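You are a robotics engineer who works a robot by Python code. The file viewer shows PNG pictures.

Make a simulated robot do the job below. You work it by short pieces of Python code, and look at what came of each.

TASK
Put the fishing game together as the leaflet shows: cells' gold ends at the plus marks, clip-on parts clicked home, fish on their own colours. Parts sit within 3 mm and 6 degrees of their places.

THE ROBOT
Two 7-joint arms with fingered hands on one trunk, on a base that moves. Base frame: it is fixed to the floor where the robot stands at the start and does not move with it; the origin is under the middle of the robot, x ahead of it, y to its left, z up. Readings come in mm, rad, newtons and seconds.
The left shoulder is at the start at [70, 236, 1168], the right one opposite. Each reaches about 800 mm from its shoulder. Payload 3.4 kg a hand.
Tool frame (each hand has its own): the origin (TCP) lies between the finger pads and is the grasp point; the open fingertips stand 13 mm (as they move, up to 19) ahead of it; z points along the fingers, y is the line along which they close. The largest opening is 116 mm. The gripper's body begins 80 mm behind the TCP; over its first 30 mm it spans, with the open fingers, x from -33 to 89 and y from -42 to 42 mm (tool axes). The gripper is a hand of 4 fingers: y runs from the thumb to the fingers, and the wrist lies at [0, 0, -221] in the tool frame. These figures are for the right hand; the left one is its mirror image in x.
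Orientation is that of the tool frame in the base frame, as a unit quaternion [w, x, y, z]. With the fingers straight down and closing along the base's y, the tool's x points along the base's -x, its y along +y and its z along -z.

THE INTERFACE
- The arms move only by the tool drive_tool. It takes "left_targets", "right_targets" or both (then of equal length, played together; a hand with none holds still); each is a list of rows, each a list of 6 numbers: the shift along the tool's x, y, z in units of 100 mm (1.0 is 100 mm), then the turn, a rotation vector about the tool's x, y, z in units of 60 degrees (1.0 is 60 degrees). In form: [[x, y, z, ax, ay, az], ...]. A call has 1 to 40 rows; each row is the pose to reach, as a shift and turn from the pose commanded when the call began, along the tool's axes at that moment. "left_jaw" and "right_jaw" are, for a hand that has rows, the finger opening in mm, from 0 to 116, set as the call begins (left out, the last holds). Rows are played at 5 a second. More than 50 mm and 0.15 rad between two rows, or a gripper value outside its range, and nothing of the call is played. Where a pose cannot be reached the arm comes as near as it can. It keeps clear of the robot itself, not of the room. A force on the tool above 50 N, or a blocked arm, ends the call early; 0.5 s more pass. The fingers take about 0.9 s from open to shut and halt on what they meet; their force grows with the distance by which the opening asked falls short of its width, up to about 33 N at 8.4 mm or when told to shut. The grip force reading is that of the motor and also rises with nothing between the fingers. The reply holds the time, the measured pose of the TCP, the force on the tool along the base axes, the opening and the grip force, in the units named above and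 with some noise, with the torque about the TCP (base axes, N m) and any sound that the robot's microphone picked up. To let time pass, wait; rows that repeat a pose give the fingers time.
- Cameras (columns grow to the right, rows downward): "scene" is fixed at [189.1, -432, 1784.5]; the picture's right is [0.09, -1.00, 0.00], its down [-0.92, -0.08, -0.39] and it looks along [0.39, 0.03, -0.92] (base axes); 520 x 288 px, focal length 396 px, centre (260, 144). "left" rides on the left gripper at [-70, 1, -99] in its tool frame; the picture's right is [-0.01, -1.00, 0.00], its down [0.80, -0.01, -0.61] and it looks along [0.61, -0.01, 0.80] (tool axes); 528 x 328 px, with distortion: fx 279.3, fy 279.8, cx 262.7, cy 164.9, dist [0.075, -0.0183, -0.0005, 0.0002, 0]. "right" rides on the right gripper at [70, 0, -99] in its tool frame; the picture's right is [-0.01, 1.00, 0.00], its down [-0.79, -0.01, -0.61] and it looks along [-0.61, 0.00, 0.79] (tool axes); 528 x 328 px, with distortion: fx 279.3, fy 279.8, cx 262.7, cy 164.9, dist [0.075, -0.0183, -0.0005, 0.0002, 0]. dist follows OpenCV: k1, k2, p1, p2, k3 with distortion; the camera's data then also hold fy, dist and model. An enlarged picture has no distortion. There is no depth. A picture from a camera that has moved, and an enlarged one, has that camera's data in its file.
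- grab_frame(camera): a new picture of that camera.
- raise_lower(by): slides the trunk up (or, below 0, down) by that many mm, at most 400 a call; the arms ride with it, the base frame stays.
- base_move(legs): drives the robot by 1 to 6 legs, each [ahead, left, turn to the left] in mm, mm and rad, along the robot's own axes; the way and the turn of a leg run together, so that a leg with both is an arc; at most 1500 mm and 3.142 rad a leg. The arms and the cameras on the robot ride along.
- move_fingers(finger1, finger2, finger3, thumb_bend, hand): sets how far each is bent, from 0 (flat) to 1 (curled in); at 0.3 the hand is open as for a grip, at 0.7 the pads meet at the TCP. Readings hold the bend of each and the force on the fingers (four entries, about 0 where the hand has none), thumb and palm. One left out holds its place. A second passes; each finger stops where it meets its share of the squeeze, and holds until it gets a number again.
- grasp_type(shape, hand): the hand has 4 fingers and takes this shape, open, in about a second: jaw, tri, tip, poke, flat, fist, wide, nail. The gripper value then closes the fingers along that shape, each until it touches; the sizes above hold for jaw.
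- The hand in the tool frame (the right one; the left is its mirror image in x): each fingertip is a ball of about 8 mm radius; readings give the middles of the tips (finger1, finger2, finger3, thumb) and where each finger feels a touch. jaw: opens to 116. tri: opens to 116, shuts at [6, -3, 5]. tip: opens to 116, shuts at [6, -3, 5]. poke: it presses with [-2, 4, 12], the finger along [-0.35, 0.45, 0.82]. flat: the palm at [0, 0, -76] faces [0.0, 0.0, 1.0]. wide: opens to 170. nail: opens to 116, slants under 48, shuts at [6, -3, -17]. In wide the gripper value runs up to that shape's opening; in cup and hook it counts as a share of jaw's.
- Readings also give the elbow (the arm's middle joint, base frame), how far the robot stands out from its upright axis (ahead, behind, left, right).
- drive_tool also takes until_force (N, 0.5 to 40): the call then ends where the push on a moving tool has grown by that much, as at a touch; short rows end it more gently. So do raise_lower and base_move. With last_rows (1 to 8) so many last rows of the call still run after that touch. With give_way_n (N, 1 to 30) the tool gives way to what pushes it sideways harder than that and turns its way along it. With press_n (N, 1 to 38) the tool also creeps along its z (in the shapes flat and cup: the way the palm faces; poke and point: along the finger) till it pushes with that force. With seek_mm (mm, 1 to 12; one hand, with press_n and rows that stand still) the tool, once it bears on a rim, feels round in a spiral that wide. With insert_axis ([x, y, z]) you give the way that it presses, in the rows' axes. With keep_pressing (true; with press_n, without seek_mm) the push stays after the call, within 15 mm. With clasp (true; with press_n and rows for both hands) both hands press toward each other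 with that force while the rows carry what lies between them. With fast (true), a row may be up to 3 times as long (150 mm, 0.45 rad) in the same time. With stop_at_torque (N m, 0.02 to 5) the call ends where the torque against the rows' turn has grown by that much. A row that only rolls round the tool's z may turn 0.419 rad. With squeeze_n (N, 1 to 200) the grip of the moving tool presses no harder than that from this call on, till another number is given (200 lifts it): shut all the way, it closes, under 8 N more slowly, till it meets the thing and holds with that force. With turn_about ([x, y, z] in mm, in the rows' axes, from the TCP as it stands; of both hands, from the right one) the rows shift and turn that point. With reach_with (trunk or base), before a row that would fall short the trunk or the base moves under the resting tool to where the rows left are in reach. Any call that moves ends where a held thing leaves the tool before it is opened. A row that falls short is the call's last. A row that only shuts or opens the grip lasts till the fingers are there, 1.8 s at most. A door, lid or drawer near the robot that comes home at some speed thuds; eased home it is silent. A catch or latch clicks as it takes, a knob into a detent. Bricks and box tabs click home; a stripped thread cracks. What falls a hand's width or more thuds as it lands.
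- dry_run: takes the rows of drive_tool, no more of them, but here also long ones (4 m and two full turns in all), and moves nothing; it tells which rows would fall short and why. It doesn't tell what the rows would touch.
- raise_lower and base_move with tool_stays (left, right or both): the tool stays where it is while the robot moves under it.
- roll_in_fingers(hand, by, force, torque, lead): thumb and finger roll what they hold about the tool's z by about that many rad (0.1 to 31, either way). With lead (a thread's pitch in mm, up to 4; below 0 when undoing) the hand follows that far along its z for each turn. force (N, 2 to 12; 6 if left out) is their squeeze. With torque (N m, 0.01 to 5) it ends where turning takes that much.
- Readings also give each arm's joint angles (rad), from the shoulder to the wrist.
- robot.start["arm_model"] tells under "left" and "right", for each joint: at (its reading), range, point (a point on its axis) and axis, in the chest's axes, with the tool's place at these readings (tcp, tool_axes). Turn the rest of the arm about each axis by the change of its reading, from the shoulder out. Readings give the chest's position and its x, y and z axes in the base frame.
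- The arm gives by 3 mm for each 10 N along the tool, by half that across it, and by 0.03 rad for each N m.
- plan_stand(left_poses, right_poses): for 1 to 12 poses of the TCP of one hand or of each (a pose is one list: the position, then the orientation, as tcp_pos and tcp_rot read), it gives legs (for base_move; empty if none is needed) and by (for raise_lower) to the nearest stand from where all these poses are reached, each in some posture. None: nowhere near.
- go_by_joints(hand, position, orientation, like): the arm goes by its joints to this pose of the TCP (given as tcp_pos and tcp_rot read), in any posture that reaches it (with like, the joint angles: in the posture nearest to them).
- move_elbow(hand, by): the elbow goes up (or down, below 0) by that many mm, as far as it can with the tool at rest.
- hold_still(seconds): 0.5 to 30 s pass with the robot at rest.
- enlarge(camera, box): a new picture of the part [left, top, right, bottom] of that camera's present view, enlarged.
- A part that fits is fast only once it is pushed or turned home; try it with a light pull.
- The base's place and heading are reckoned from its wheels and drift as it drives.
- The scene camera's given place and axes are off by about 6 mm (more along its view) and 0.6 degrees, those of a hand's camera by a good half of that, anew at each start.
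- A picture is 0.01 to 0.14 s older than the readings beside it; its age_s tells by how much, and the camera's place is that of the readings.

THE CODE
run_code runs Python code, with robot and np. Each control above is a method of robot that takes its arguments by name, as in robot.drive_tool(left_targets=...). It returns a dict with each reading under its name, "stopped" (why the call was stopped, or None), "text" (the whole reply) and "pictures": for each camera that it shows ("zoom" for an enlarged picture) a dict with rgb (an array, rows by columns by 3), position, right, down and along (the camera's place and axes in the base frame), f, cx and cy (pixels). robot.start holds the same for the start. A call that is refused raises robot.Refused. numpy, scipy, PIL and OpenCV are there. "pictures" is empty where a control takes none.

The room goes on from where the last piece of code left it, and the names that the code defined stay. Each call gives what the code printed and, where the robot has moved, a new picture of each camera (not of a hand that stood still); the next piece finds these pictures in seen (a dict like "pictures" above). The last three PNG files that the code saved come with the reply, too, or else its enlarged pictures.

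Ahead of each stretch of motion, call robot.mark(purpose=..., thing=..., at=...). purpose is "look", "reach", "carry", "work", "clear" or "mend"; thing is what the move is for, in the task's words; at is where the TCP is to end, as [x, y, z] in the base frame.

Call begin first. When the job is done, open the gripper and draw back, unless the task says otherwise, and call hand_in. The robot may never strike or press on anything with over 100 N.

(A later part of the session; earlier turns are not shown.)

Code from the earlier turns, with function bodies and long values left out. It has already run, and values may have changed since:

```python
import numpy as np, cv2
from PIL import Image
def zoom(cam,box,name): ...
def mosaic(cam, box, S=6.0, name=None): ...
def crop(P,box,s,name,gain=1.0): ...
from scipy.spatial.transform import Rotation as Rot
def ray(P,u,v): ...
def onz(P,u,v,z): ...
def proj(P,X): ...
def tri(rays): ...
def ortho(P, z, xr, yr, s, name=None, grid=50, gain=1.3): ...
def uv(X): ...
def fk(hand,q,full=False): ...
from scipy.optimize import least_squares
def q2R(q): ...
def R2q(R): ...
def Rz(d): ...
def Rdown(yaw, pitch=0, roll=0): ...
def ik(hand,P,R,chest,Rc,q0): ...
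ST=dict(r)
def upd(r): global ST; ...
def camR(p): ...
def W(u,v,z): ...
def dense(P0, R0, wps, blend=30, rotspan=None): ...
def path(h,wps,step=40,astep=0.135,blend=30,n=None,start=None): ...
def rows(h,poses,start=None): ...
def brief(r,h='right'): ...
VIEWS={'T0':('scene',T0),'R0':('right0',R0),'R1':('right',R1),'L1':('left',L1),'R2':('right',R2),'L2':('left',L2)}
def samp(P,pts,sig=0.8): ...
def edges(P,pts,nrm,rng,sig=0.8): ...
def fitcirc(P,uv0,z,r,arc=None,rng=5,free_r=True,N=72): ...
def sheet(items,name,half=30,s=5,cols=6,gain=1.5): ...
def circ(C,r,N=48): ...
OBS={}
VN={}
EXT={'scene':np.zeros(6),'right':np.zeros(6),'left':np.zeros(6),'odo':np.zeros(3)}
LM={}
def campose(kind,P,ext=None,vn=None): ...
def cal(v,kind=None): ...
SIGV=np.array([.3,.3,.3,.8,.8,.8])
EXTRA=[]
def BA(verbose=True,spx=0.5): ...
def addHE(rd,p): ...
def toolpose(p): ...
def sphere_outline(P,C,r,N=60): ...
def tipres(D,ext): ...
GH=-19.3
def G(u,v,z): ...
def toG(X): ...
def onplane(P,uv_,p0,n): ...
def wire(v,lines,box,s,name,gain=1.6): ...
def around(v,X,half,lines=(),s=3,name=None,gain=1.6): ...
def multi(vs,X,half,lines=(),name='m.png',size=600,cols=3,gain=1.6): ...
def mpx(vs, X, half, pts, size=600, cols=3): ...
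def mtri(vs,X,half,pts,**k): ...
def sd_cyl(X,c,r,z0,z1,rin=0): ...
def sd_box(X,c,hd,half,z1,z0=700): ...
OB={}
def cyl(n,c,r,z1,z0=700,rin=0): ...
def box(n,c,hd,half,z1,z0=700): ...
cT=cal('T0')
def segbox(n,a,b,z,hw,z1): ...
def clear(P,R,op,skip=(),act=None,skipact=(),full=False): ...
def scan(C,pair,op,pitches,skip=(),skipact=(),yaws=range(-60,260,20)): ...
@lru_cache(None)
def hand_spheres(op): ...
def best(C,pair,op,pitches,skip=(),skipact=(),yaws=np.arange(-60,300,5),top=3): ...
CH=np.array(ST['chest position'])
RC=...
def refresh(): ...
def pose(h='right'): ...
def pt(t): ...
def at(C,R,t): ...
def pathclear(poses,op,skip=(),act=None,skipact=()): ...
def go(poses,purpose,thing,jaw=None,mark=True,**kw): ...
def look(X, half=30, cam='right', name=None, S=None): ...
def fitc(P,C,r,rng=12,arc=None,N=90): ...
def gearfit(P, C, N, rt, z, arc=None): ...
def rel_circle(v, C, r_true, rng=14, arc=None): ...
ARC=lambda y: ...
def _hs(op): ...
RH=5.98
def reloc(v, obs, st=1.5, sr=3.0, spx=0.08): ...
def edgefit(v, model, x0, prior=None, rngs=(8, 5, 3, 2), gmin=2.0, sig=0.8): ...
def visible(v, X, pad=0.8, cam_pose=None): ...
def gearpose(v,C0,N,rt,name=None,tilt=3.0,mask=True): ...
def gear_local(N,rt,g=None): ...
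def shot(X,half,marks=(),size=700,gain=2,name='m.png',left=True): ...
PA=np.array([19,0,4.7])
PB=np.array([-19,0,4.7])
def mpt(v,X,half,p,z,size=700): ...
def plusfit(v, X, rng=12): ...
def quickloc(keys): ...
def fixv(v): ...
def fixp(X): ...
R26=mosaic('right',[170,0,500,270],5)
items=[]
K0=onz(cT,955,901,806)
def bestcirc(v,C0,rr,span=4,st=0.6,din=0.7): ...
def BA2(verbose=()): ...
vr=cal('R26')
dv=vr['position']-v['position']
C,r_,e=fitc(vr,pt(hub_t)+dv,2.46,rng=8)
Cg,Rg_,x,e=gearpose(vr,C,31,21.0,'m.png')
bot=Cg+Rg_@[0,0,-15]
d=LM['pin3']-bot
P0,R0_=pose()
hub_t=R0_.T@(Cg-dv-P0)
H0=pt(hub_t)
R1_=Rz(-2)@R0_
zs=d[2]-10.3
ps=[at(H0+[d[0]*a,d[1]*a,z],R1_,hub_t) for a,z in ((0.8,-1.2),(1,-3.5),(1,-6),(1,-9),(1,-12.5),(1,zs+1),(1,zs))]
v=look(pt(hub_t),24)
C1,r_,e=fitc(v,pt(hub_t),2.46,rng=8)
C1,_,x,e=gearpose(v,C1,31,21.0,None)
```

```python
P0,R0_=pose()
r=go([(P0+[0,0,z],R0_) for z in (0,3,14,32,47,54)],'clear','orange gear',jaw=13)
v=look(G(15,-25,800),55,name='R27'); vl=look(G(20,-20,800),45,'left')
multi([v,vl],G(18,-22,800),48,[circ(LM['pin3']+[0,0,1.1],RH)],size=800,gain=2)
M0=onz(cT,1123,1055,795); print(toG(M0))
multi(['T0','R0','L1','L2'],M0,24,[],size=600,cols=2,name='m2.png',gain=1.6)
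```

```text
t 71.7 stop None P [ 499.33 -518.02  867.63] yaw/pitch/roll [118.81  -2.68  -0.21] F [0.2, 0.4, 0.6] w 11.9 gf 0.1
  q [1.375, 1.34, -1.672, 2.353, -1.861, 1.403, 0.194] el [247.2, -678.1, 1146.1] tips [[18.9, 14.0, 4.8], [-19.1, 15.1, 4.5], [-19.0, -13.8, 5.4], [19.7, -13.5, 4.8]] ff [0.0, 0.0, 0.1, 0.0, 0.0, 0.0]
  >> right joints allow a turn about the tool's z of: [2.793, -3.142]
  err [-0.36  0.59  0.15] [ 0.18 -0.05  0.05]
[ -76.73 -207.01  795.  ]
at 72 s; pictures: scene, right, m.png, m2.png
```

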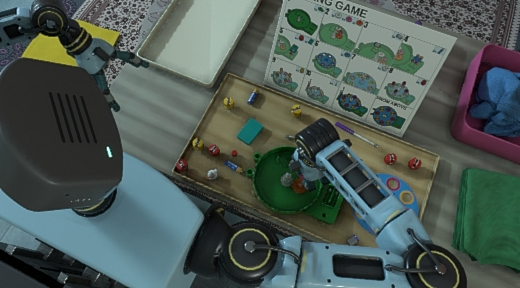

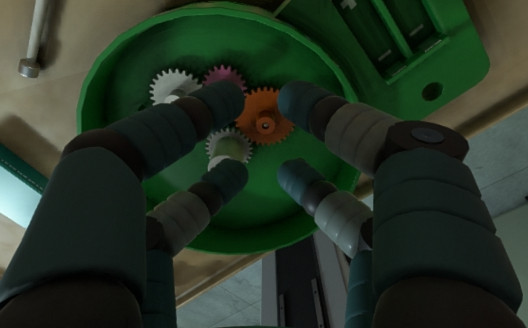

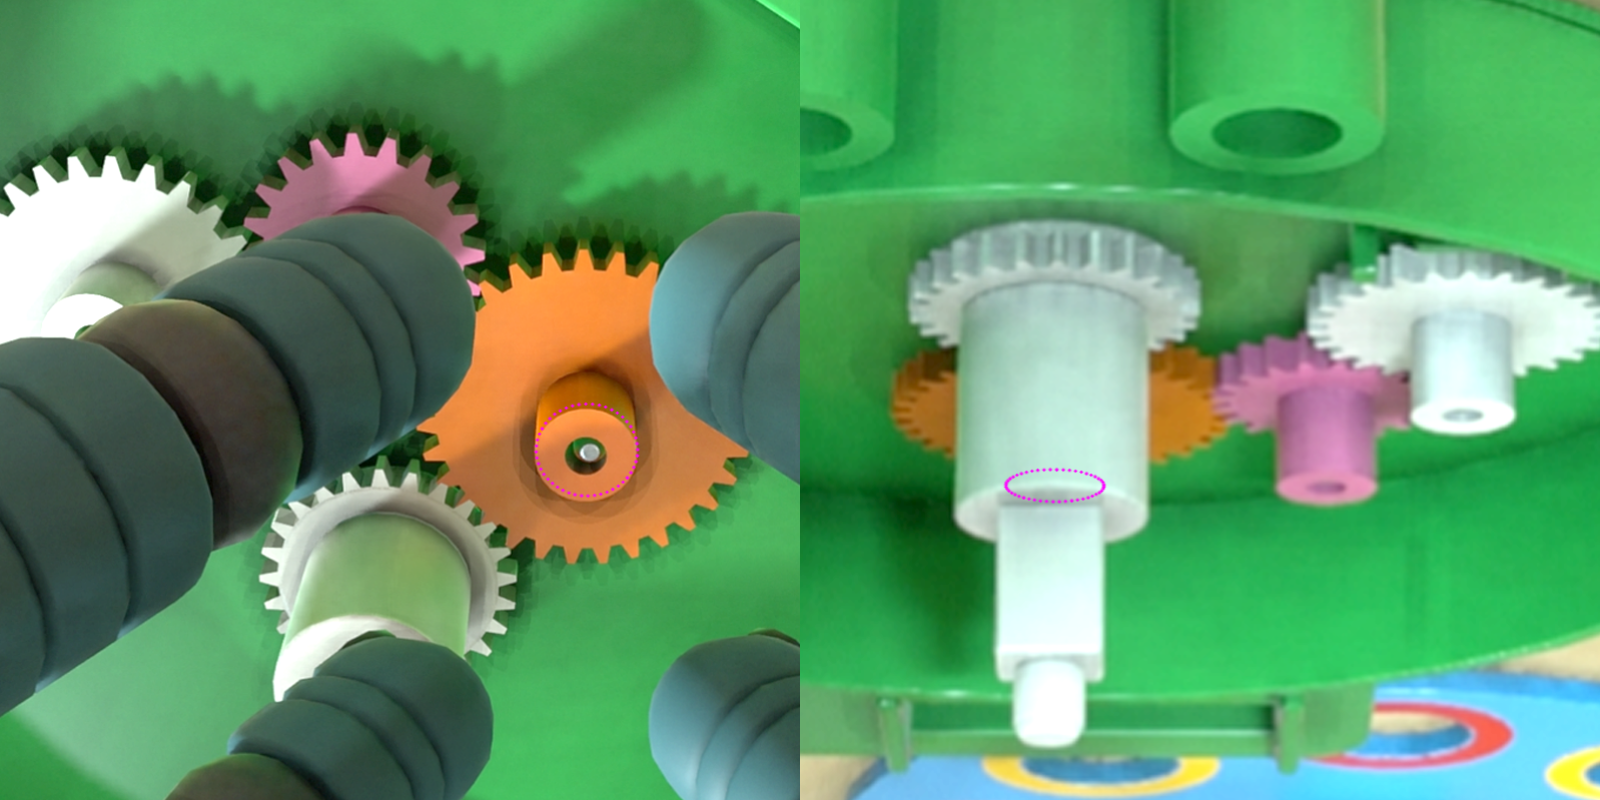

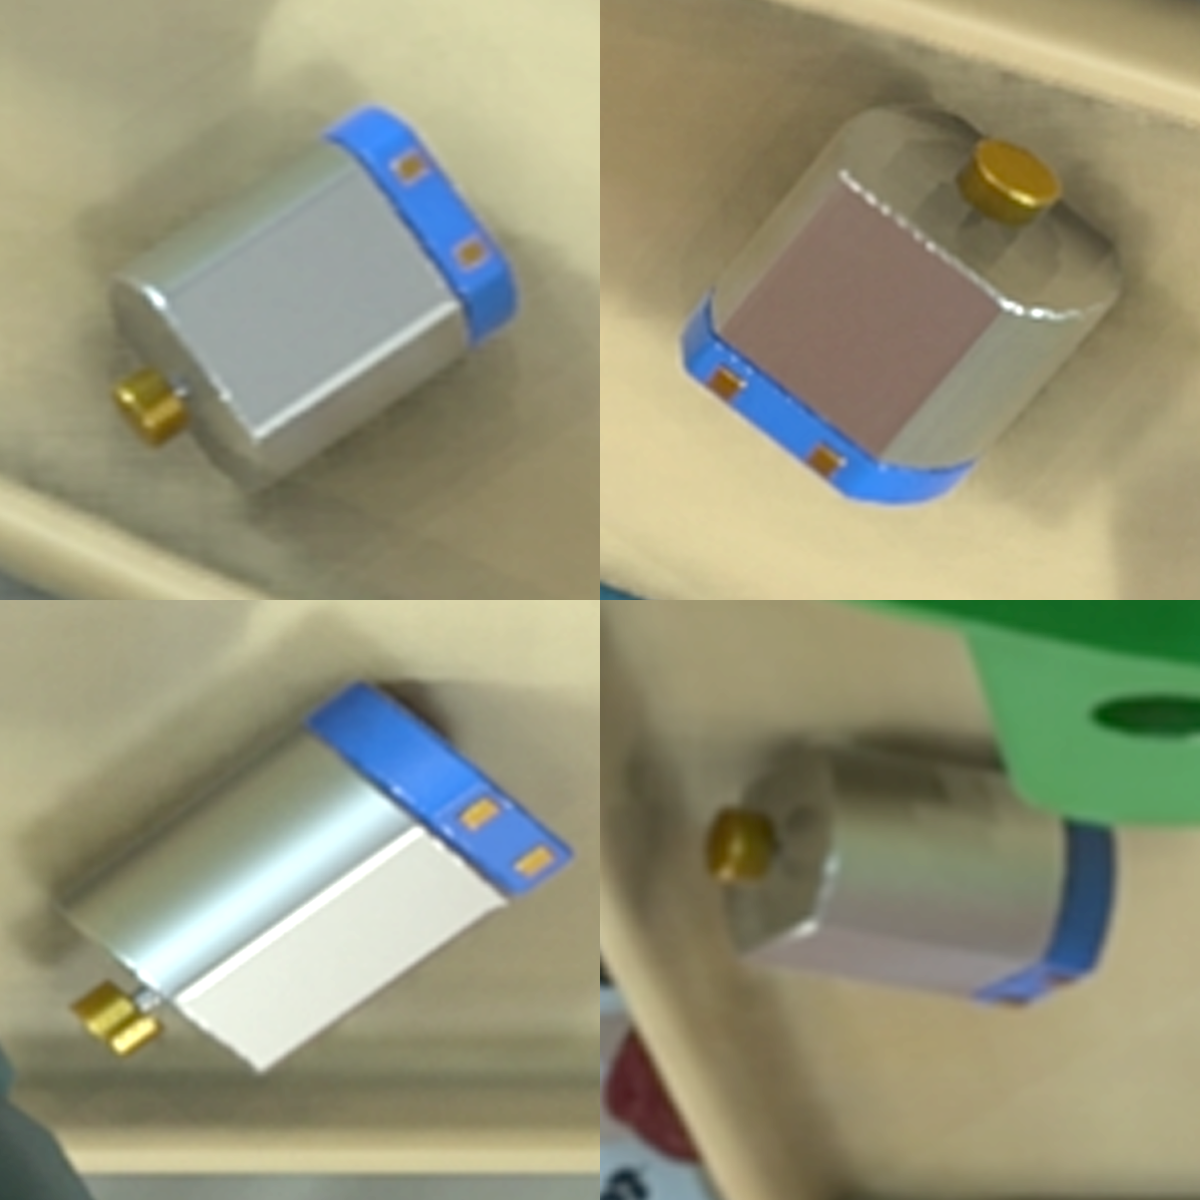

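```python
cyl('Porange',LM['pin3'],21,794.8); cyl('Porangehub',LM['pin3'],6,805.8)
vs=['T0','R0','L1','L2']; MP={}
for nm,p in {'c1':[(409,166),(825,461),(479,814)],'c2':[(471,252),(727,383),(534,860)],'topFa':[(163,301),(1008,304),(176,999)],'topFb':[(256,437),(843,178),(262,1072)],'pin':[(137,416),(1016,175),(103,1026)]}.items():
    X,e=mtri(vs,M0,24,p,cols=2); MP[nm]=X; print(nm,X,e)
ax=(MP['c1']+MP['c2'])/2-(MP['topFa']+MP['topFb'])/2; MH=np.degrees(np.arctan2(ax[1],ax[0])); print(MH,np.linalg.norm(ax))
MC=(MP['topFa']+MP['topFb'])/2+Rz(MH)@[12.5,0,0]; print(MC)
OB.pop('cradle'); 
for i,(uu,vv_) in enumerate(((59.25,43.7),(59.25,21.85),(35.4,43.7),(35.4,21.85))): box('clip%d'%i,G(uu,vv_,0),GH,(1.4,1.8),799.3)
box('cw1',G(47.3,47.7,0),GH,(7,1.4),800.2); box('cw2',G(47.3,18.1,0),GH,(7,1.4),794.2)
for dz in (0,4):
    C=G(47.3,32.8,801.2+dz)
    for pair,y,ps_ in (('B',70.7,(-15,-20,-25,-30)),('B',250.7,(-35,-40,-45,-50)),('A',70.7,(30,35,40))):
        for p in ps_:
            R=Rdown(y,p); t=PA if pair=='A' else PB
            print(dz,pair,y,p,clear(*at(C,R,t),(0,17) if pair=='B' else (17,0),full=True)[:2],clear(*at(C,R,t),23,full=True)[:2])
for y,p in ((MH,-20),(MH+180,-40),(MH+180,-45)): print(y,p,clear(*at(MC*[1,1,0]+[0,0,796.6],Rdown(y,p),PB),28,('motor',),'B',('floor',),True))
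```

```text
c1 [ 369.99 -645.1   801.49] [0.14, 0.13, 0.05]
c2 [ 363.66 -650.02  801.27] [0.13, 0.14, 0.01]
topFa [ 357.75 -625.63  800.42] [0.22, 0.39, 0.22]
topFb [ 347.72 -633.12  800.82] [0.2, 0.2, 0.08]
pin [ 349.83 -625.26  793.37] [0.28, 0.21, 0.12]
-52.247105061908215 23.011935308890266
[ 360.39 -639.26  800.62]
0 B 70.7 -15 [(-5.1, 'wall', 'Bf'), (-2.7, 'spin3', 'Af')] [(-6.6, 'spin3', 'Af'), (-6.3, 'wall', 'Bt')]
0 B 70.7 -20 [(-5.9, 'wall', 'Bf'), (0.4, 'Pwhitehub', 'At')] [(-6.9, 'wall', 'Bt'), (-4.5, 'spin2', 'Af')]
0 B 70.7 -25 [(-6.8, 'wall', 'Bf'), (1.6, 'clip0', 'Bt')] [(-7.4, 'wall', 'Bt'), (-1.7, 'spin2', 'Af')]
0 B 70.7 -30 [(-7.7, 'wall', 'Bf'), (1.6, 'clip0', 'Bt')] [(-7.9, 'wall', 'Bt'), (1.2, 'spin2', 'Af')]
0 B 250.7 -35 [(-11.7, 'spin2', 'Bf'), (-9.0, 'spin3', 'Bf')] [(-11.9, 'spin2', 'Bf'), (-9.7, 'spin3', 'Bf')]
0 B 250.7 -40 [(-14.5, 'spin2', 'Bf'), (-10.2, 'spin3', 'Bf')] [(-14.8, 'spin2', 'Bf'), (-10.6, 'spin3', 'Bf')]
0 B 250.7 -45 [(-16.6, 'spin2', 'Bf'), (-12.3, 'spin3', 'Bf')] [(-17.3, 'spin2', 'Bf'), (-13.0, 'spin3', 'Bf')]
0 B 250.7 -50 [(-16.8, 'spin2', 'Bf'), (-12.5, 'spin3', 'Bf')] [(-17.8, 'spin2', 'Bf'), (-13.5, 'spin3', 'Bf')]
0 A 70.7 30 [(-8.5, 'spin2', 'Af'), (-6.6, 'spin3', 'Af')] [(-8.7, 'spin2', 'Af'), (-7.0, 'spin3', 'Af')]
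0 A 70.7 35 [(-11.7, 'spin2', 'Af'), (-9.0, 'spin3', 'Af')] [(-11.9, 'spin2', 'Af'), (-9.7, 'spin3', 'Af')]
0 A 70.7 40 [(-14.5, 'spin2', 'Af'), (-10.2, 'spin3', 'Af')] [(-14.8, 'spin2', 'Af'), (-10.6, 'spin3', 'Af')]
4 B 70.7 -15 [(-2.9, 'wall', 'Bt'), (-0.8, 'spin3', 'Af')] [(-4.8, 'spin2', 'Af'), (-4.8, 'spin3', 'Af')]
4 B 70.7 -20 [(-3.6, 'wall', 'Bt'), (2.7, 'spin3', 'Af')] [(-5.1, 'wall', 'Bt'), (-2.1, 'spin2', 'Af')]
4 B 70.7 -25 [(-4.3, 'wall', 'Bt'), (3.3, 'clip0', 'Bt')] [(-5.8, 'wall', 'Bt'), (-0.1, 'spin2', 'Af')]
4 B 70.7 -30 [(-5.1, 'wall', 'Bt'), (3.2, 'clip0', 'Bt')] [(-6.5, 'wall', 'Bt'), (2.3, 'spin2', 'Af')]
4 B 250.7 -35 [(-8.7, 'spin2', 'Bf'), (-8.7, 'spin3', 'Bf')] [(-9.4, 'spin3', 'Bf'), (-8.8, 'spin2', 'Bf')]
4 B 250.7 -40 [(-11.1, 'spin2', 'Bf'), (-10.2, 'spin3', 'Bf')] [(-11.2, 'spin2', 'Bf'), (-10.6, 'spin3', 'Bf')]
4 B 250.7 -45 [(-13.6, 'spin2', 'Bf'), (-12.3, 'spin3', 'Bf')] [(-13.7, 'spin2', 'Bf'), (-13.0, 'spin3', 'Bf')]
4 B 250.7 -50 [(-16.5, 'spin2', 'Bf'), (-12.5, 'spin3', 'Bf')] [(-16.6, 'spin2', 'Bf'), (-13.5, 'spin3', 'Bf')]
4 A 70.7 30 [(-6.0, 'spin2', 'Af'), (-5.4, 'spin3', 'Af')] [(-6.2, 'spin2', 'Af'), (-5.8, 'spin3', 'Af')]
4 A 70.7 35 [(-8.7, 'spin2', 'Af'), (-8.7, 'spin3', 'Af')] [(-9.4, 'spin3', 'Af'), (-8.8, 'spin2', 'Af')]
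4 A 70.7 40 [(-11.1, 'spin2', 'Af'), (-10.2, 'spin3', 'Af')] [(-11.2, 'spin2', 'Af'), (-10.6, 'spin3', 'Af')]
-52.247105061908215 -20 [(2.9, 'rim3', 'Bt'), (14.1, 'floor', 'At'), (26.0, 'deck', 'Bf'), (33.2, 'disc', 'Bt')]
127.75289493809179 -40 [(-2.4, 'rim3', 'Bt'), (13.2, 'deck', 'Bf'), (15.2, 'floor', 'Bf'), (23.2, 'disc', 'At')]
127.75289493809179 -45 [(-3.0, 'rim3', 'Bt'), (12.3, 'deck', 'Bf'), (14.1, 'floor', 'Bf'), (26.3, 'disc', 'At')]
at 72 s; pictures: none, as the robot has not moved
```

```python
cyl('wall',G(0,0,0),88.5,815.3,rin=85.2)
res=[]
for off in (0,3,5,7):
  for dz in (4,6,7.5):
    bb=None
    for p in (-22,-26,-30,-34):
      for dy in (-8,-4,0,4,8):
        for ro in (0,):
          R=Rdown(70.7+dy,p,ro); C=G(47.3,32.8-off,801.0+dz)
          a=clear(*at(C,R,PB),(0,16.5)); b=clear(*at(C,R,PB),21)
          sc=min(a[0],b[0]+0.5)
          if dy==0 and (bb is None or sc>bb[0]): bb=(sc,p,dy,a,b)
          res.append((sc,off,dz,p,dy,a,b))
    print(off,dz,bb)
for dy in (-8,-4,4,8): print(dy,max(x for x in res if x[4]==dy and x[1]==3 and x[2]==6))
vs=['T0','R0','L1']; X0=G(-100,-200,798)
multi(vs,X0,30,[[G(u,vv_,798) for vv_ in range(-230,-170,3)] for u in (-104,-99)]+[[G(-98.5,vv_,786.2) for vv_ in range(-230,-170,1)]],size=600)
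```

```text
0 4 (-4.3, -22, 0, (-3.6, 'wall', 'Bt'), (-4.8, 'wall', 'Bt'))
0 6 (-2.9, -22, 0, (-2.2, 'wall', 'Bt'), (-3.4, 'wall', 'Bt'))
0 7.5 (-2.3, -22, 0, (-1.3, 'wall', 'Bt'), (-2.8, 'wall', 'Bt'))
3 4 (-3.3, -22, 0, (-2.4, 'wall', 'Bt'), (-3.8, 'wall', 'Bt'))
3 6 (-1.9, -22, 0, (-1.3, 'wall', 'Bt'), (-2.4, 'wall', 'Bt'))
3 7.5 (-1.1, -22, 0, (-0.2, 'wall', 'Bt'), (-1.6, 'wall', 'Bt'))
5 4 (-2.6, -22, 0, (-1.7, 'wall', 'Bt'), (-3.1, 'spin3', 'Af'))
5 6 (-1.4, -22, 0, (-0.6, 'wall', 'Bt'), (-1.9, 'spin3', 'Af'))
5 7.5 (-0.4, -22, 0, (0.4, 'wall', 'Bt'), (-0.9, 'spin3', 'Af'))
7 4 (-2.5, -26, 0, (-1.7, 'wall', 'Bf'), (-3.0, 'wall', 'Bt'))
7 6 (-1.3, -26, 0, (-0.5, 'wall', 'Bt'), (-1.8, 'wall', 'Bt'))
7 7.5 (-0.30000000000000004, -26, 0, (0.4, 'wall', 'Bt'), (-0.8, 'wall', 'Bt'))
-8 (-1.7000000000000002, 3, 6, -22, -8, (-0.5, 'wall', 'Bt'), (-2.2, 'spin2', 'Af'))
-4 (-1.6, 3, 6, -22, -4, (-0.9, 'wall', 'Bt'), (-2.1, 'wall', 'Bt'))
4 (-2.2, 3, 6, -22, 4, (-1.6, 'wall', 'Bt'), (-2.7, 'wall', 'Bt'))
8 (-2.4, 3, 6, -22, 8, (-1.8, 'wall', 'Bt'), (-2.9, 'wall', 'Bt'))
at 72 s; pictures: m.png
```

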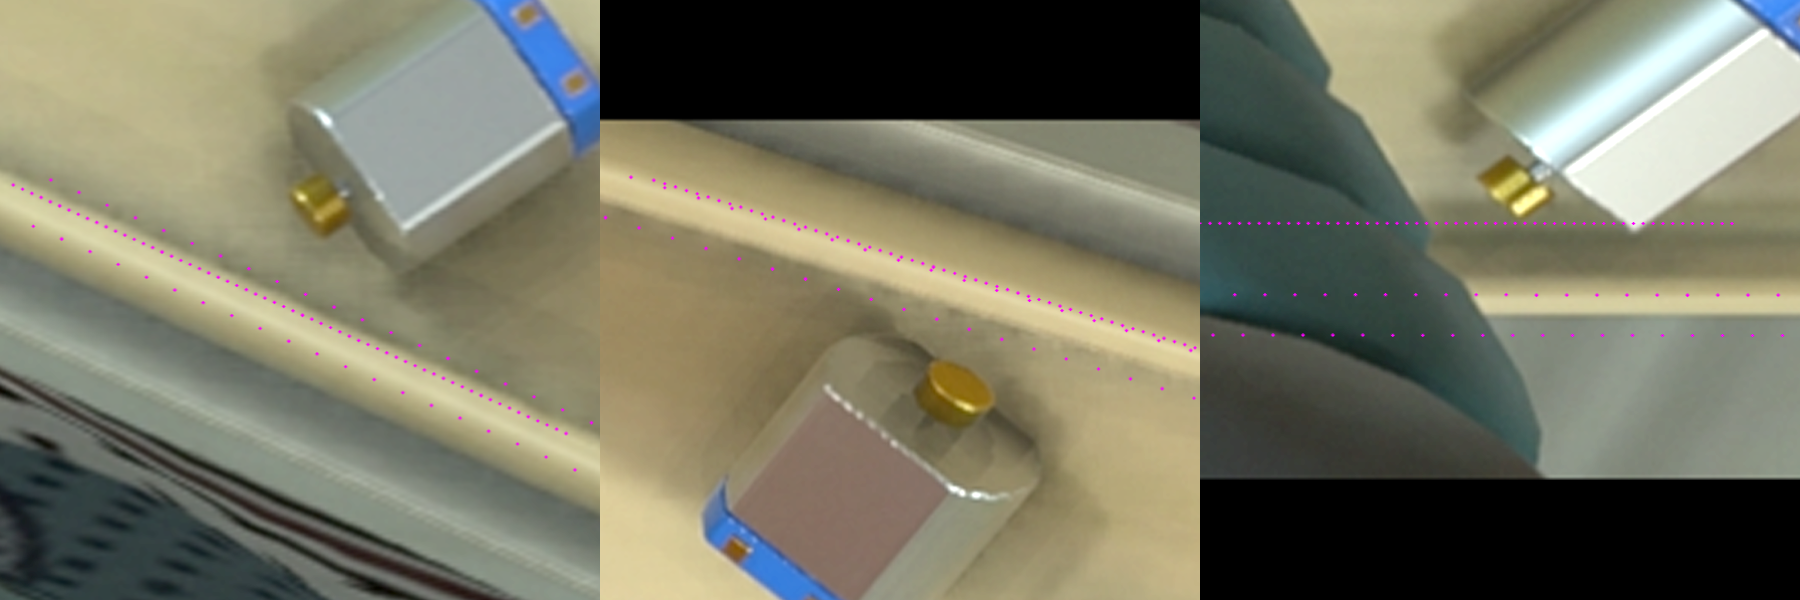

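```python
for i,(c,hd,hl) in enumerate(((G(64,286,0),GH,170),(G(235,-31,0),GH+90,320),(G(64,-347,0),GH,170),(G(-103.5,-31,0),GH+90,320))): box('rim%d'%i,c,hd,(hl,2.8),795.5)
ims=[]
for n,X in (('L2',G(0,87,815)),('R15',G(0,87,815)),('R20',G(15,-85,815)),('R26',G(-80,30,815))):
    ims.append(around(n,X,14,[circ(G(0,0,815),88.3,720),circ(G(0,0,815),85.3,720)],600,None,2.2))
Image.fromarray(np.vstack([np.hstack(ims[:2]),np.hstack(ims[2:])])).save('m.png')
res=[]
axm=Rz(70.7)@[1,0,0]
for off in (0,3,5):
  for dz in (3,5,7):
    bb=None
    for p in (-22,-27,-32,-37):
      for dy in (-5,0):
        for ro in (0,-5,-10):
          R=Rot.from_rotvec(axm*np.radians(ro)).as_matrix()@Rdown(70.7+dy,p); C=G(47.3,32.8-off,801.0+dz)
          a=clear(*at(C,R,PB),(0,16.5)); b=clear(*at(C,R,PB),21)
          sc=min(a[0],b[0]+0.5)
          if (bb is None or sc>bb[0]): bb=(sc,p,dy,ro,a,b)
    print(off,dz,bb)
```

```text
0 3 (-1.4, -32, -5, -10, (-1.1, 'wall', 'Bt'), (-1.9, 'wall', 'Bt'))
0 5 (-0.5, -32, -5, -10, (0.3, 'wall', 'Bt'), (-1.0, 'wall', 'Bt'))
0 7 (0.3, -32, -5, -10, (1.3, 'wall', 'Bt'), (-0.2, 'spin2', 'Af'))
3 3 (-1.4, -37, -5, -10, (-0.9, 'wall', 'Bt'), (-1.9, 'wall', 'Bt'))
3 5 (0.0, -37, -5, -10, (0.4, 'wall', 'Bt'), (-0.5, 'wall', 'Bt'))
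3 7 (0.4, -37, -5, -10, (1.7, 'wall', 'Bt'), (-0.1, 'spin2', 'Af'))
5 3 (-1.3, -37, -5, -10, (-1.3, 'clip3', 'Bt'), (-1.7, 'spin2', 'Af'))
5 5 (-1.0, -37, -5, -10, (-0.4, 'clip3', 'Bt'), (-1.5, 'spin2', 'Af'))
5 7 (-0.30000000000000004, -37, -5, -5, (0.2, 'wall', 'Bt'), (-0.8, 'wall', 'Bt'))
at 72 s; pictures: m.png
```

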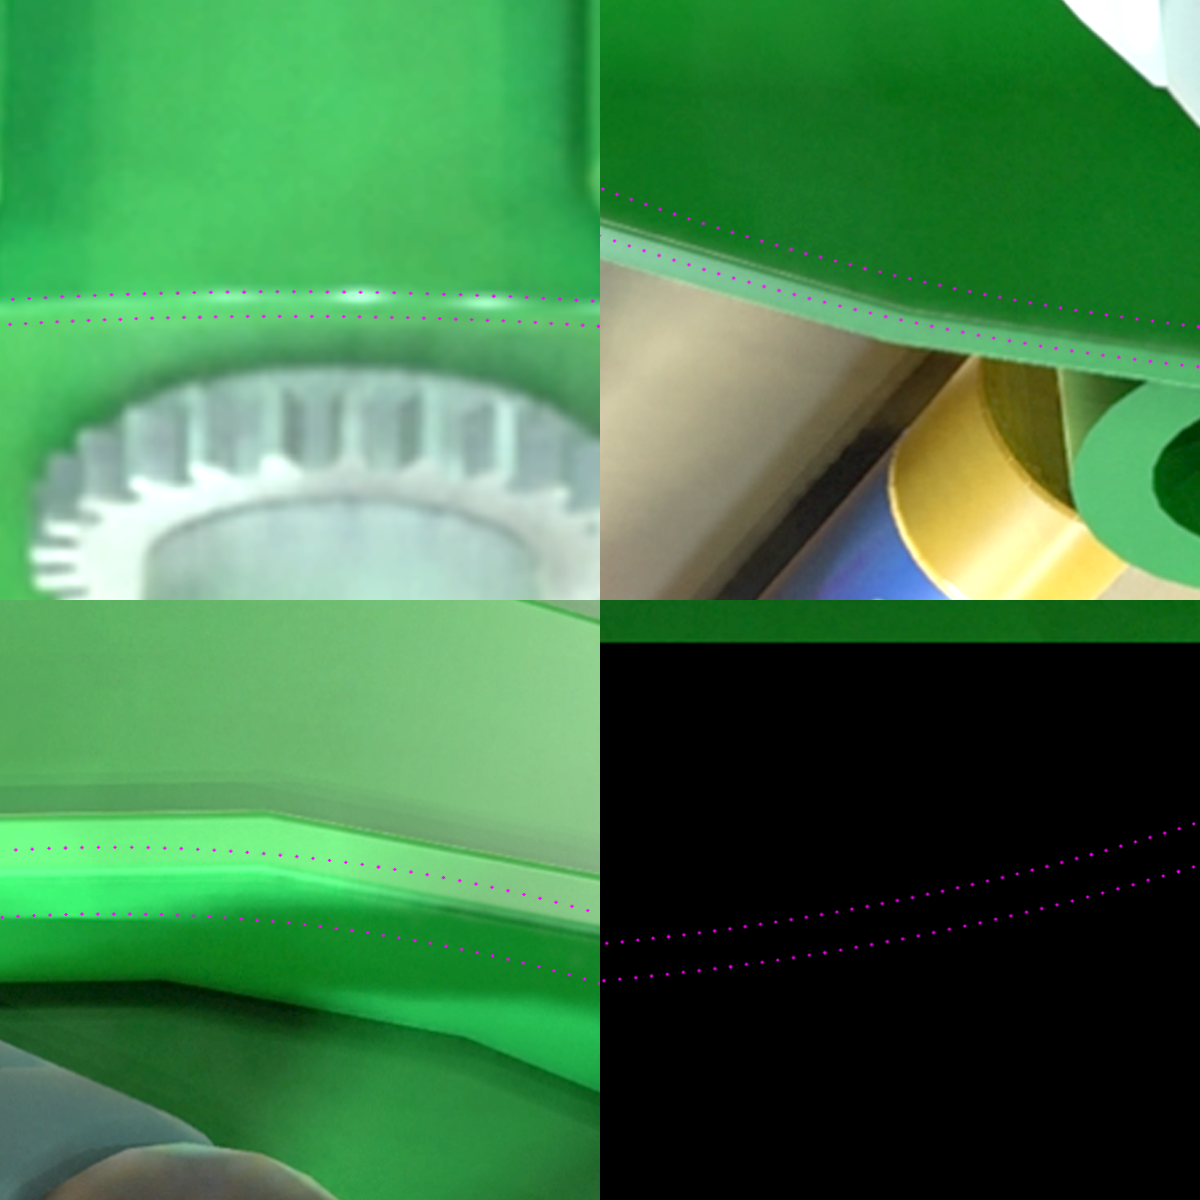

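```python
cyl('wall',G(0,0,0),89.8,815.5,rin=86.9)
for off,p,ro,dz in ((3,-26,0,6),(3,-28,-4,5),(3,-30,-5,4),(2,-30,-6,4)):
    R=Rot.from_rotvec(axm*np.radians(ro)).as_matrix()@Rdown(70.7-2,p); C=G(47.3,32.8-off,801.0+dz)
    print(off,p,ro,dz,clear(*at(C,R,PB),(0,16.5),full=True)[:2],clear(*at(C,R,PB),21,full=True)[:2])
Rg=Rdown(MH-2,-28); Cm=MC*[1,1,0]+[0,0,797.0]-Rz(MH)@[2.5,0,0]
print(clear(*at(Cm,Rg,PB),27,('motor',),'B',('floor',),True))
ps=path('right',[at(Cm+[10,20,66],Rg,PB),at(Cm+[0,0,24],Rg,PB)],step=40,blend=35,astep=0.14)
print(len(ps),pathclear(ps,27)); print(robot.dry_run(right_targets=rows('right',ps))['text'])
for y in (MH-2,): print(ik('right',*at(Cm,Rg,PB),CH,RC,np.array(ST['right_joint angles'])+[0,0,0,0,0,0,2]))
```

```text
3 -26 0 6 [(-0.4, 'wall', 'Bt'), (2.2, 'clip1', 'Bt')] [(-1.8, 'wall', 'Bt'), (0.3, 'spin2', 'Af')]
3 -28 -4 5 [(0.3, 'wall', 'Bt'), (1.5, 'clip3', 'Bt')] [(-2.3, 'spin2', 'Af'), (-0.9, 'wall', 'Bt')]
3 -30 -5 4 [(-0.1, 'wall', 'Bt'), (0.7, 'clip3', 'Bt')] [(-2.4, 'spin2', 'Af'), (-1.4, 'wall', 'Bt')]
2 -30 -6 4 [(-0.1, 'wall', 'Bt'), (1.4, 'clip3', 'Bt')] [(-2.3, 'spin2', 'Af'), (-1.3, 'wall', 'Bt')]
[(3.1, 'rim3', 'Bt'), (17.6, 'floor', 'Bf'), (27.1, 'deck', 'Bf'), (32.7, 'disc', 'Bf')]
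25 (15.2, 'motor', 'Bt')
every row is in reach
right fingertips at the last pose, as now bent (base frame): [[351.0, -601.0, 840.0], [372.0, -628.0, 822.0], [348.0, -645.0, 822.0], [328.0, -618.0, 840.0]]
(array([ 1.27,  1.68, -1.82,  1.89, -1.36,  1.4 ,  2.29]), np.float64(0.0004064671223250756), array([  63.26, -508.98,   -5.01]))
at 72 s; pictures: scene
```

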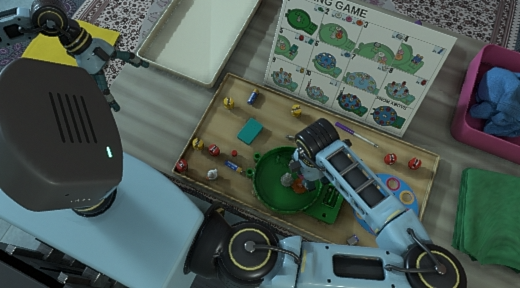

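```python
r=go(ps,'reach','motor',jaw=27)
v=look(MC,26,name='R28')
def seg(a,b,n=12): a=np.array(a,float); b=np.array(b,float); return a+(b-a)*np.linspace(0,1,n)[:,None]
multi([v],MC,24,[[MC]],size=900)
```

```text
t 77.2 stop None P [ 348.73 -626.41  834.28] yaw/pitch/roll [-54.56 -28.08  -0.27] F [0.7, -0.2, 0.1] w 25.8 gf 0.0
  q [1.274, 1.735, -1.744, 1.955, -1.347, 1.47, 2.321] el [143.8, -653.2, 1162.7] tips [[18.9, 22.1, 5.1], [-18.5, 22.1, 4.6], [-19.3, -22.1, 5.8], [19.3, -21.2, 4.8]] ff [0.0, 0.1, 0.0, 0.0, 0.1, 0.0]
  >> right joints allow a turn about the tool's z of: [0.698, -5.236]
  err [-1.62 -0.95  0.21] [-0.08  0.24 -0.19]
at 77 s; pictures: scene, right, m.png
```

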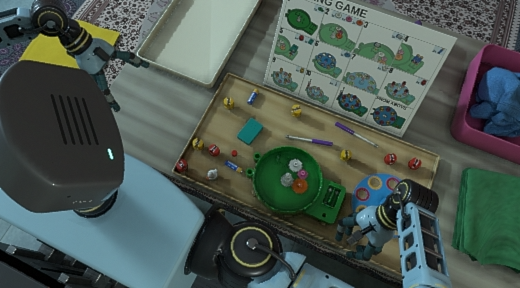

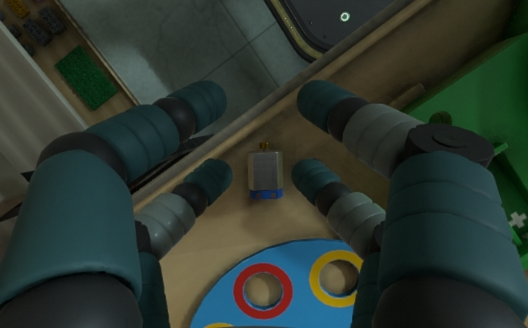

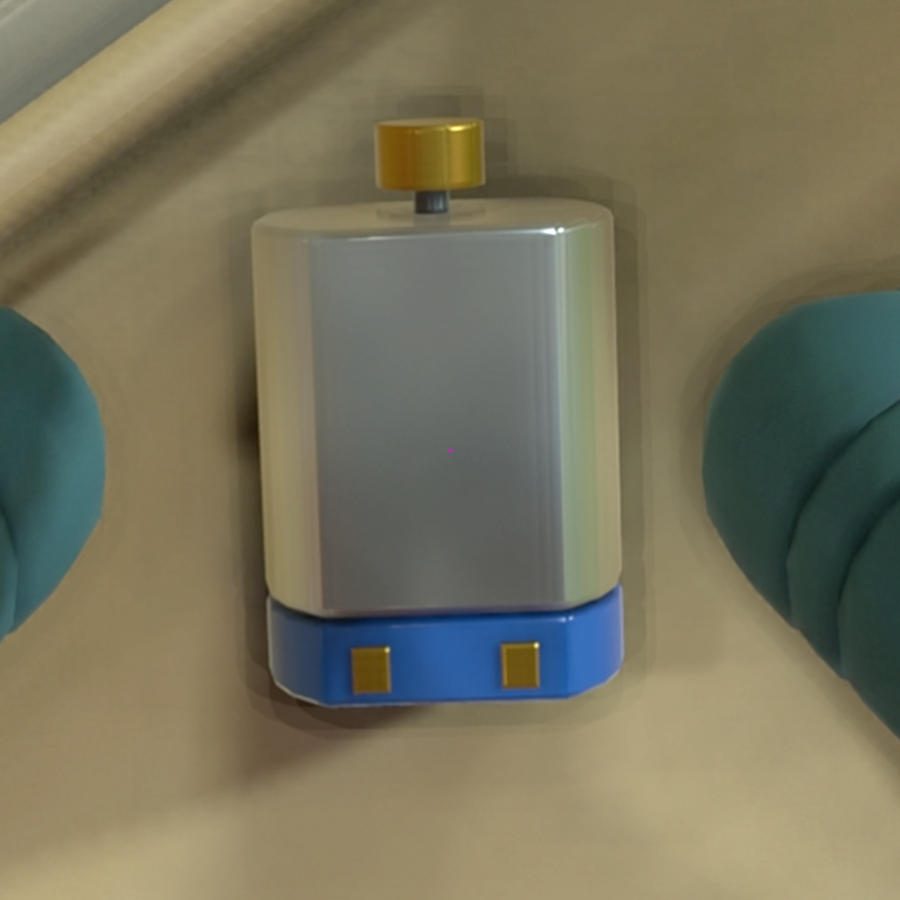

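```python
def lineset(L):
    X=np.vstack([seg(a,b,n) for a,b,n in L]); T=np.vstack([np.tile((np.array(b,float)-a)/np.linalg.norm(np.array(b,float)-a),(n,1)) for a,b,n in L]); return X,T
pts={k:mpt(v,MC,24,p,z,900) for k,p,z in (('c1',(371,670),801.6),('c2',(520,665),801.6),('f',(437,235),801.2),('r',(447,703),801.2),('seam',(445,614),801.2),('sl',(260,400),793.7),('sr',(618,400),793.7),('pf',(430,121),796.7),('pr',(431,189),796.7))}
MH=np.degrees(np.arctan2(*(pts['r']-pts['f'])[[1,0]])); Mc=(pts['r']+pts['f'])/2; print(MH,Mc)
for k,p in pts.items(): print(k,Rz(MH).T@(p-Mc))
MLs=[([-11,-10,-7.5],[11,-10,-7.5],14),([-11,10,-7.5],[11,10,-7.5],14),([12.45,-5.5,0],[12.45,5.5,0],10),([7.8,-5.5,0],[7.8,5.5,0],10),([-12.45,-5.5,0],[-12.45,5.5,0],8)]
for sy in (-3.95,3.95):
    MLs+=[([9.7,sy-1,.4],[11.5,sy-1,.4],4),([9.7,sy+1,.4],[11.5,sy+1,.4],4),([9.4,sy-.7,.4],[9.4,sy+.7,.4],3),([11.8,sy-.7,.4],[11.8,sy+.7,.4],3)]
MLs+=[([-17.8,-3,-7.5],[-15,-3,-7.5],4),([-17.8,3,-7.5],[-15,3,-7.5],4)]
MX,MT=lineset(MLs)
def posefit(v,LX,LT,C0,R0,tilt=3,name=None,half=20,mask=True,rngs=(10,6,3,2),zprior=None):
    m=visible(v,LX@R0.T+C0) if mask else np.ones(len(LX),bool)
    Rm=lambda x:Rot.from_rotvec(np.radians(x[3:6])).as_matrix()@R0
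    mod=lambda x:(LX[m]@Rm(x).T+x[:3],LT[m]@Rm(x).T)
    pr=lambda y:np.r_[y[3:5]/tilt*0.3,[] if zprior is None else (y[2]-C0[2])/zprior*0.3]
    x,e=edgefit(v,mod,np.r_[C0,0,0,0],pr,rngs)
    if name: around(v,x[:3],half,[mod(x)[0]],800,name,1.8)
    return x[:3],Rm(x),x,e
Mc2,MR,x,e=posefit(v,MX,MT,Mc,Rz(MH),tilt=0.01,name='m.png',rngs=(5,3,2)); print(x,e)
```

```text
-53.332526549439855 [ 360.68 -640.38  801.2 ]
c1 [10.66 -4.03  0.4 ]
c2 [10.53  3.96  0.4 ]
f [-12.67  -0.     0.  ]
r [12.67 -0.    0.  ]
seam [ 7.75 -0.01  0.  ]
sl [ -2.79 -10.11  -7.5 ]
sr [-2.39  9.8  -7.5 ]
pf [-18.33  -0.28  -4.5 ]
pr [-14.66  -0.31  -4.5 ]
[ 360.37 -640.29  801.98   -0.     -0.      0.74] 0.3136574114689872
at 77 s; pictures: m.png
```

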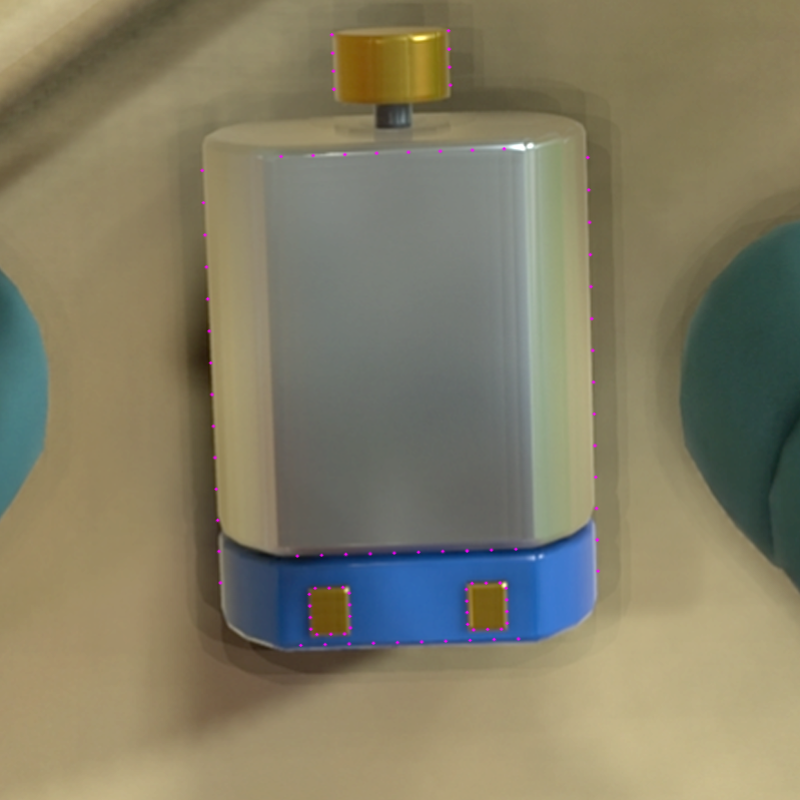

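```python
MH=-52.7; Mc=np.array([360.5,-640.33,801.5]); P0,R0_=pose()
Cm=Mc-Rz(MH)@[2.5,0,0]-[0,0,15-10.0]; d=Cm-pt(PB); print(d)
ps=[(P0+d*np.array([a,a,b]),R0_) for a,b in ((0.6,0.25),(1,0.58),(1,0.83),(1,0.95),(1,1))]
r=go(ps,'reach','motor')
v=look(Mc,22,name='R29'); Mc2,MR,x,e=posefit(v,MX,MT,Mc,Rz(MH),tilt=0.01,name='m.png',rngs=(16,10,5,3,2)); print(x,e,'rel',MR.T@(pt(PB)-Mc2))
```

```text
[  1.84  -0.07 -24.69]
t 78.6 stop None P [ 352.23 -625.66  810.27] yaw/pitch/roll [-54.43 -28.09  -0.28] F [0.5, -0.6, -0.9] w 25.8 gf 0.1
  q [1.236, 1.681, -1.775, 1.908, -1.358, 1.401, 2.309] el [155.1, -660.4, 1158.7] tips [[18.9, 22.1, 5.1], [-18.5, 22.1, 4.6], [-19.3, -22.1, 5.8], [19.3, -21.2, 4.8]] ff [0.0, 0.0, 0.0, 0.1, 0.1, 0.0]
  >> right joints allow a turn about the tool's z of: [0.698, -5.236]
  err [1.67 0.81 0.68] [0.01 0.01 0.13]
[ 360.81 -639.62  801.46   -0.01    0.      0.16] 0.46178766097902496 rel [-1.76  1.18 -4.28]
at 79 s; pictures: scene, right, m.png
```

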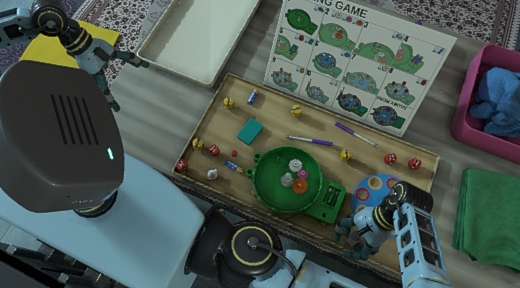

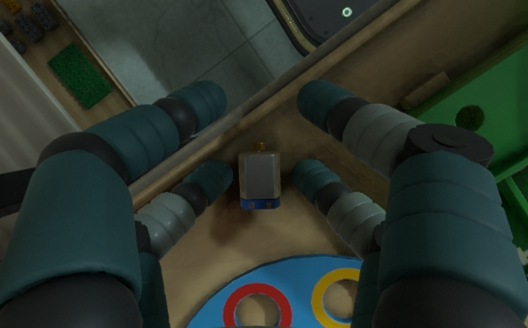

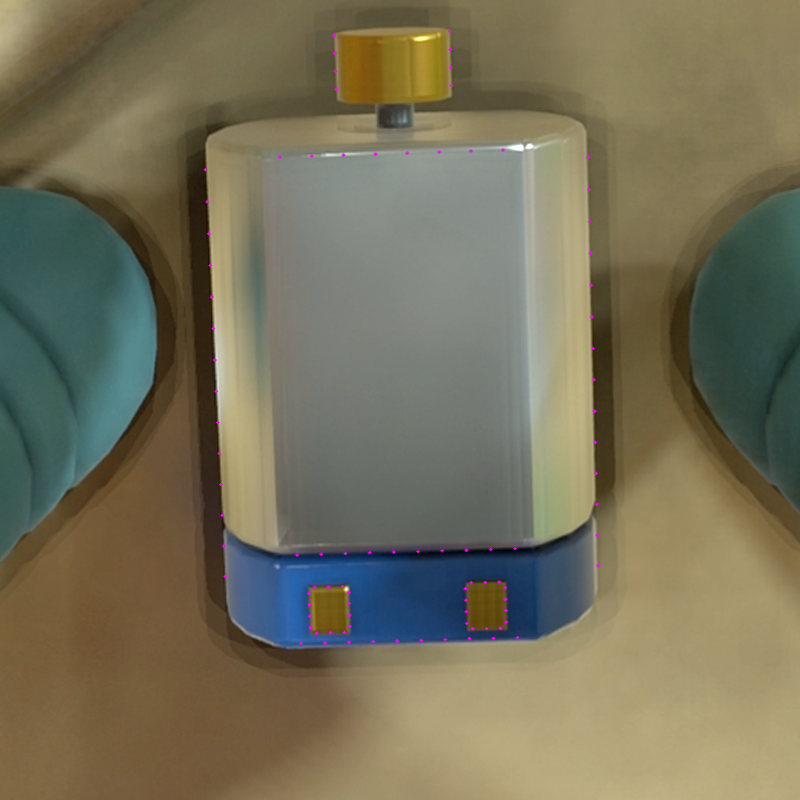

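```python
P0,R0_=pose(); d=MR@np.array([-0.7,-1.2,-1.1])
r=go([(P0+d,R0_)]*6,'reach','motor',jaw=0,squeeze_n=6)
v=look(Mc,22,name='R30'); Mc2,MR,x,e=posefit(v,MX,MT,pt(PB)+MR@[2.5,0,4.7],MR,name='m.png',rngs=(16,10,5,3,2)); print(x,e,'rel',MR.T@(pt(PB)-Mc2))
P0,R0_=pose(); mot_t=R0_.T@(Mc2-P0); mot_R=R0_.T@MR
ff=ST['right_finger forces']
if min(ff[1],ff[2])>3:
    r=go([(P0+[0,0,z],R0_) for z in (2,7,10)],'carry','motor')
    v=look(pt(mot_t),22,name='R31'); Mc2,MR,x,e=posefit(v,MX,MT,pt(mot_t),pose()[1]@mot_R,name='m2.png',rngs=(16,10,5,3,2)); print(x,e,'rel',MR.T@(pt(PB)-Mc2))
```

```text
t 80.0 stop None P [ 350.77 -626.63  808.98] yaw/pitch/roll [-54.48 -28.09  -0.33] F [-0.9, 0.1, -0.1] w 4.8 gf 5.5
  q [1.232, 1.684, -1.778, 1.909, -1.36, 1.395, 2.307] el [153.4, -661.0, 1158.2] tips [[19.2, 6.1, 4.2], [-18.6, 15.4, 4.8], [-20.3, -16.2, 5.1], [17.7, -7.2, 3.9]] ff [0.1, 4.9, 5.0, 0.0, 0.1, 0.0]
  >> right_touch: [-, [-19.0, 10.1, 4.8], [-19.7, -10.5, 5.4], -]
  >> right joints allow a turn about the tool's z of: [0.698, -5.236]
  err [-0.09 -0.79 -0.2 ] [-0.03  0.03 -0.02]
[ 360.72 -640.72  801.67   -2.72   -1.99   -0.23] 0.25319546616308986 rel [-3.03  0.15 -5.62]
t 80.9 stop None P [ 351.95 -626.5   818.28] yaw/pitch/roll [-54.39 -28.08  -0.29] F [-0.3, -0.2, -0.1] w 5.6 gf 6.1
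  q [1.241, 1.698, -1.759, 1.923, -1.356, 1.421, 2.313] el [151.1, -654.1, 1166.1] tips [[18.9, 5.2, 3.6], [-18.6, 15.4, 4.8], [-18.7, -15.9, 4.6], [17.7, -7.2, 3.9]] ff [0.0, 5.4, 5.4, 0.1, 0.1, 0.0]
  >> right_touch: [-, [-18.7, 8.7, 4.5], [-19.0, -9.4, 5.1], -]
  >> right joints allow a turn about the tool's z of: [0.698, -5.236]
  err [ 1.18  0.13 -0.7 ] [ 0.01 -0.03  0.06]
[ 362.03 -640.8   809.79   -2.89   -2.13   -0.36] 0.2502008436091984 rel [-3.47  0.18 -4.21]
at 81 s; pictures: scene, right, m.png, m2.png
```

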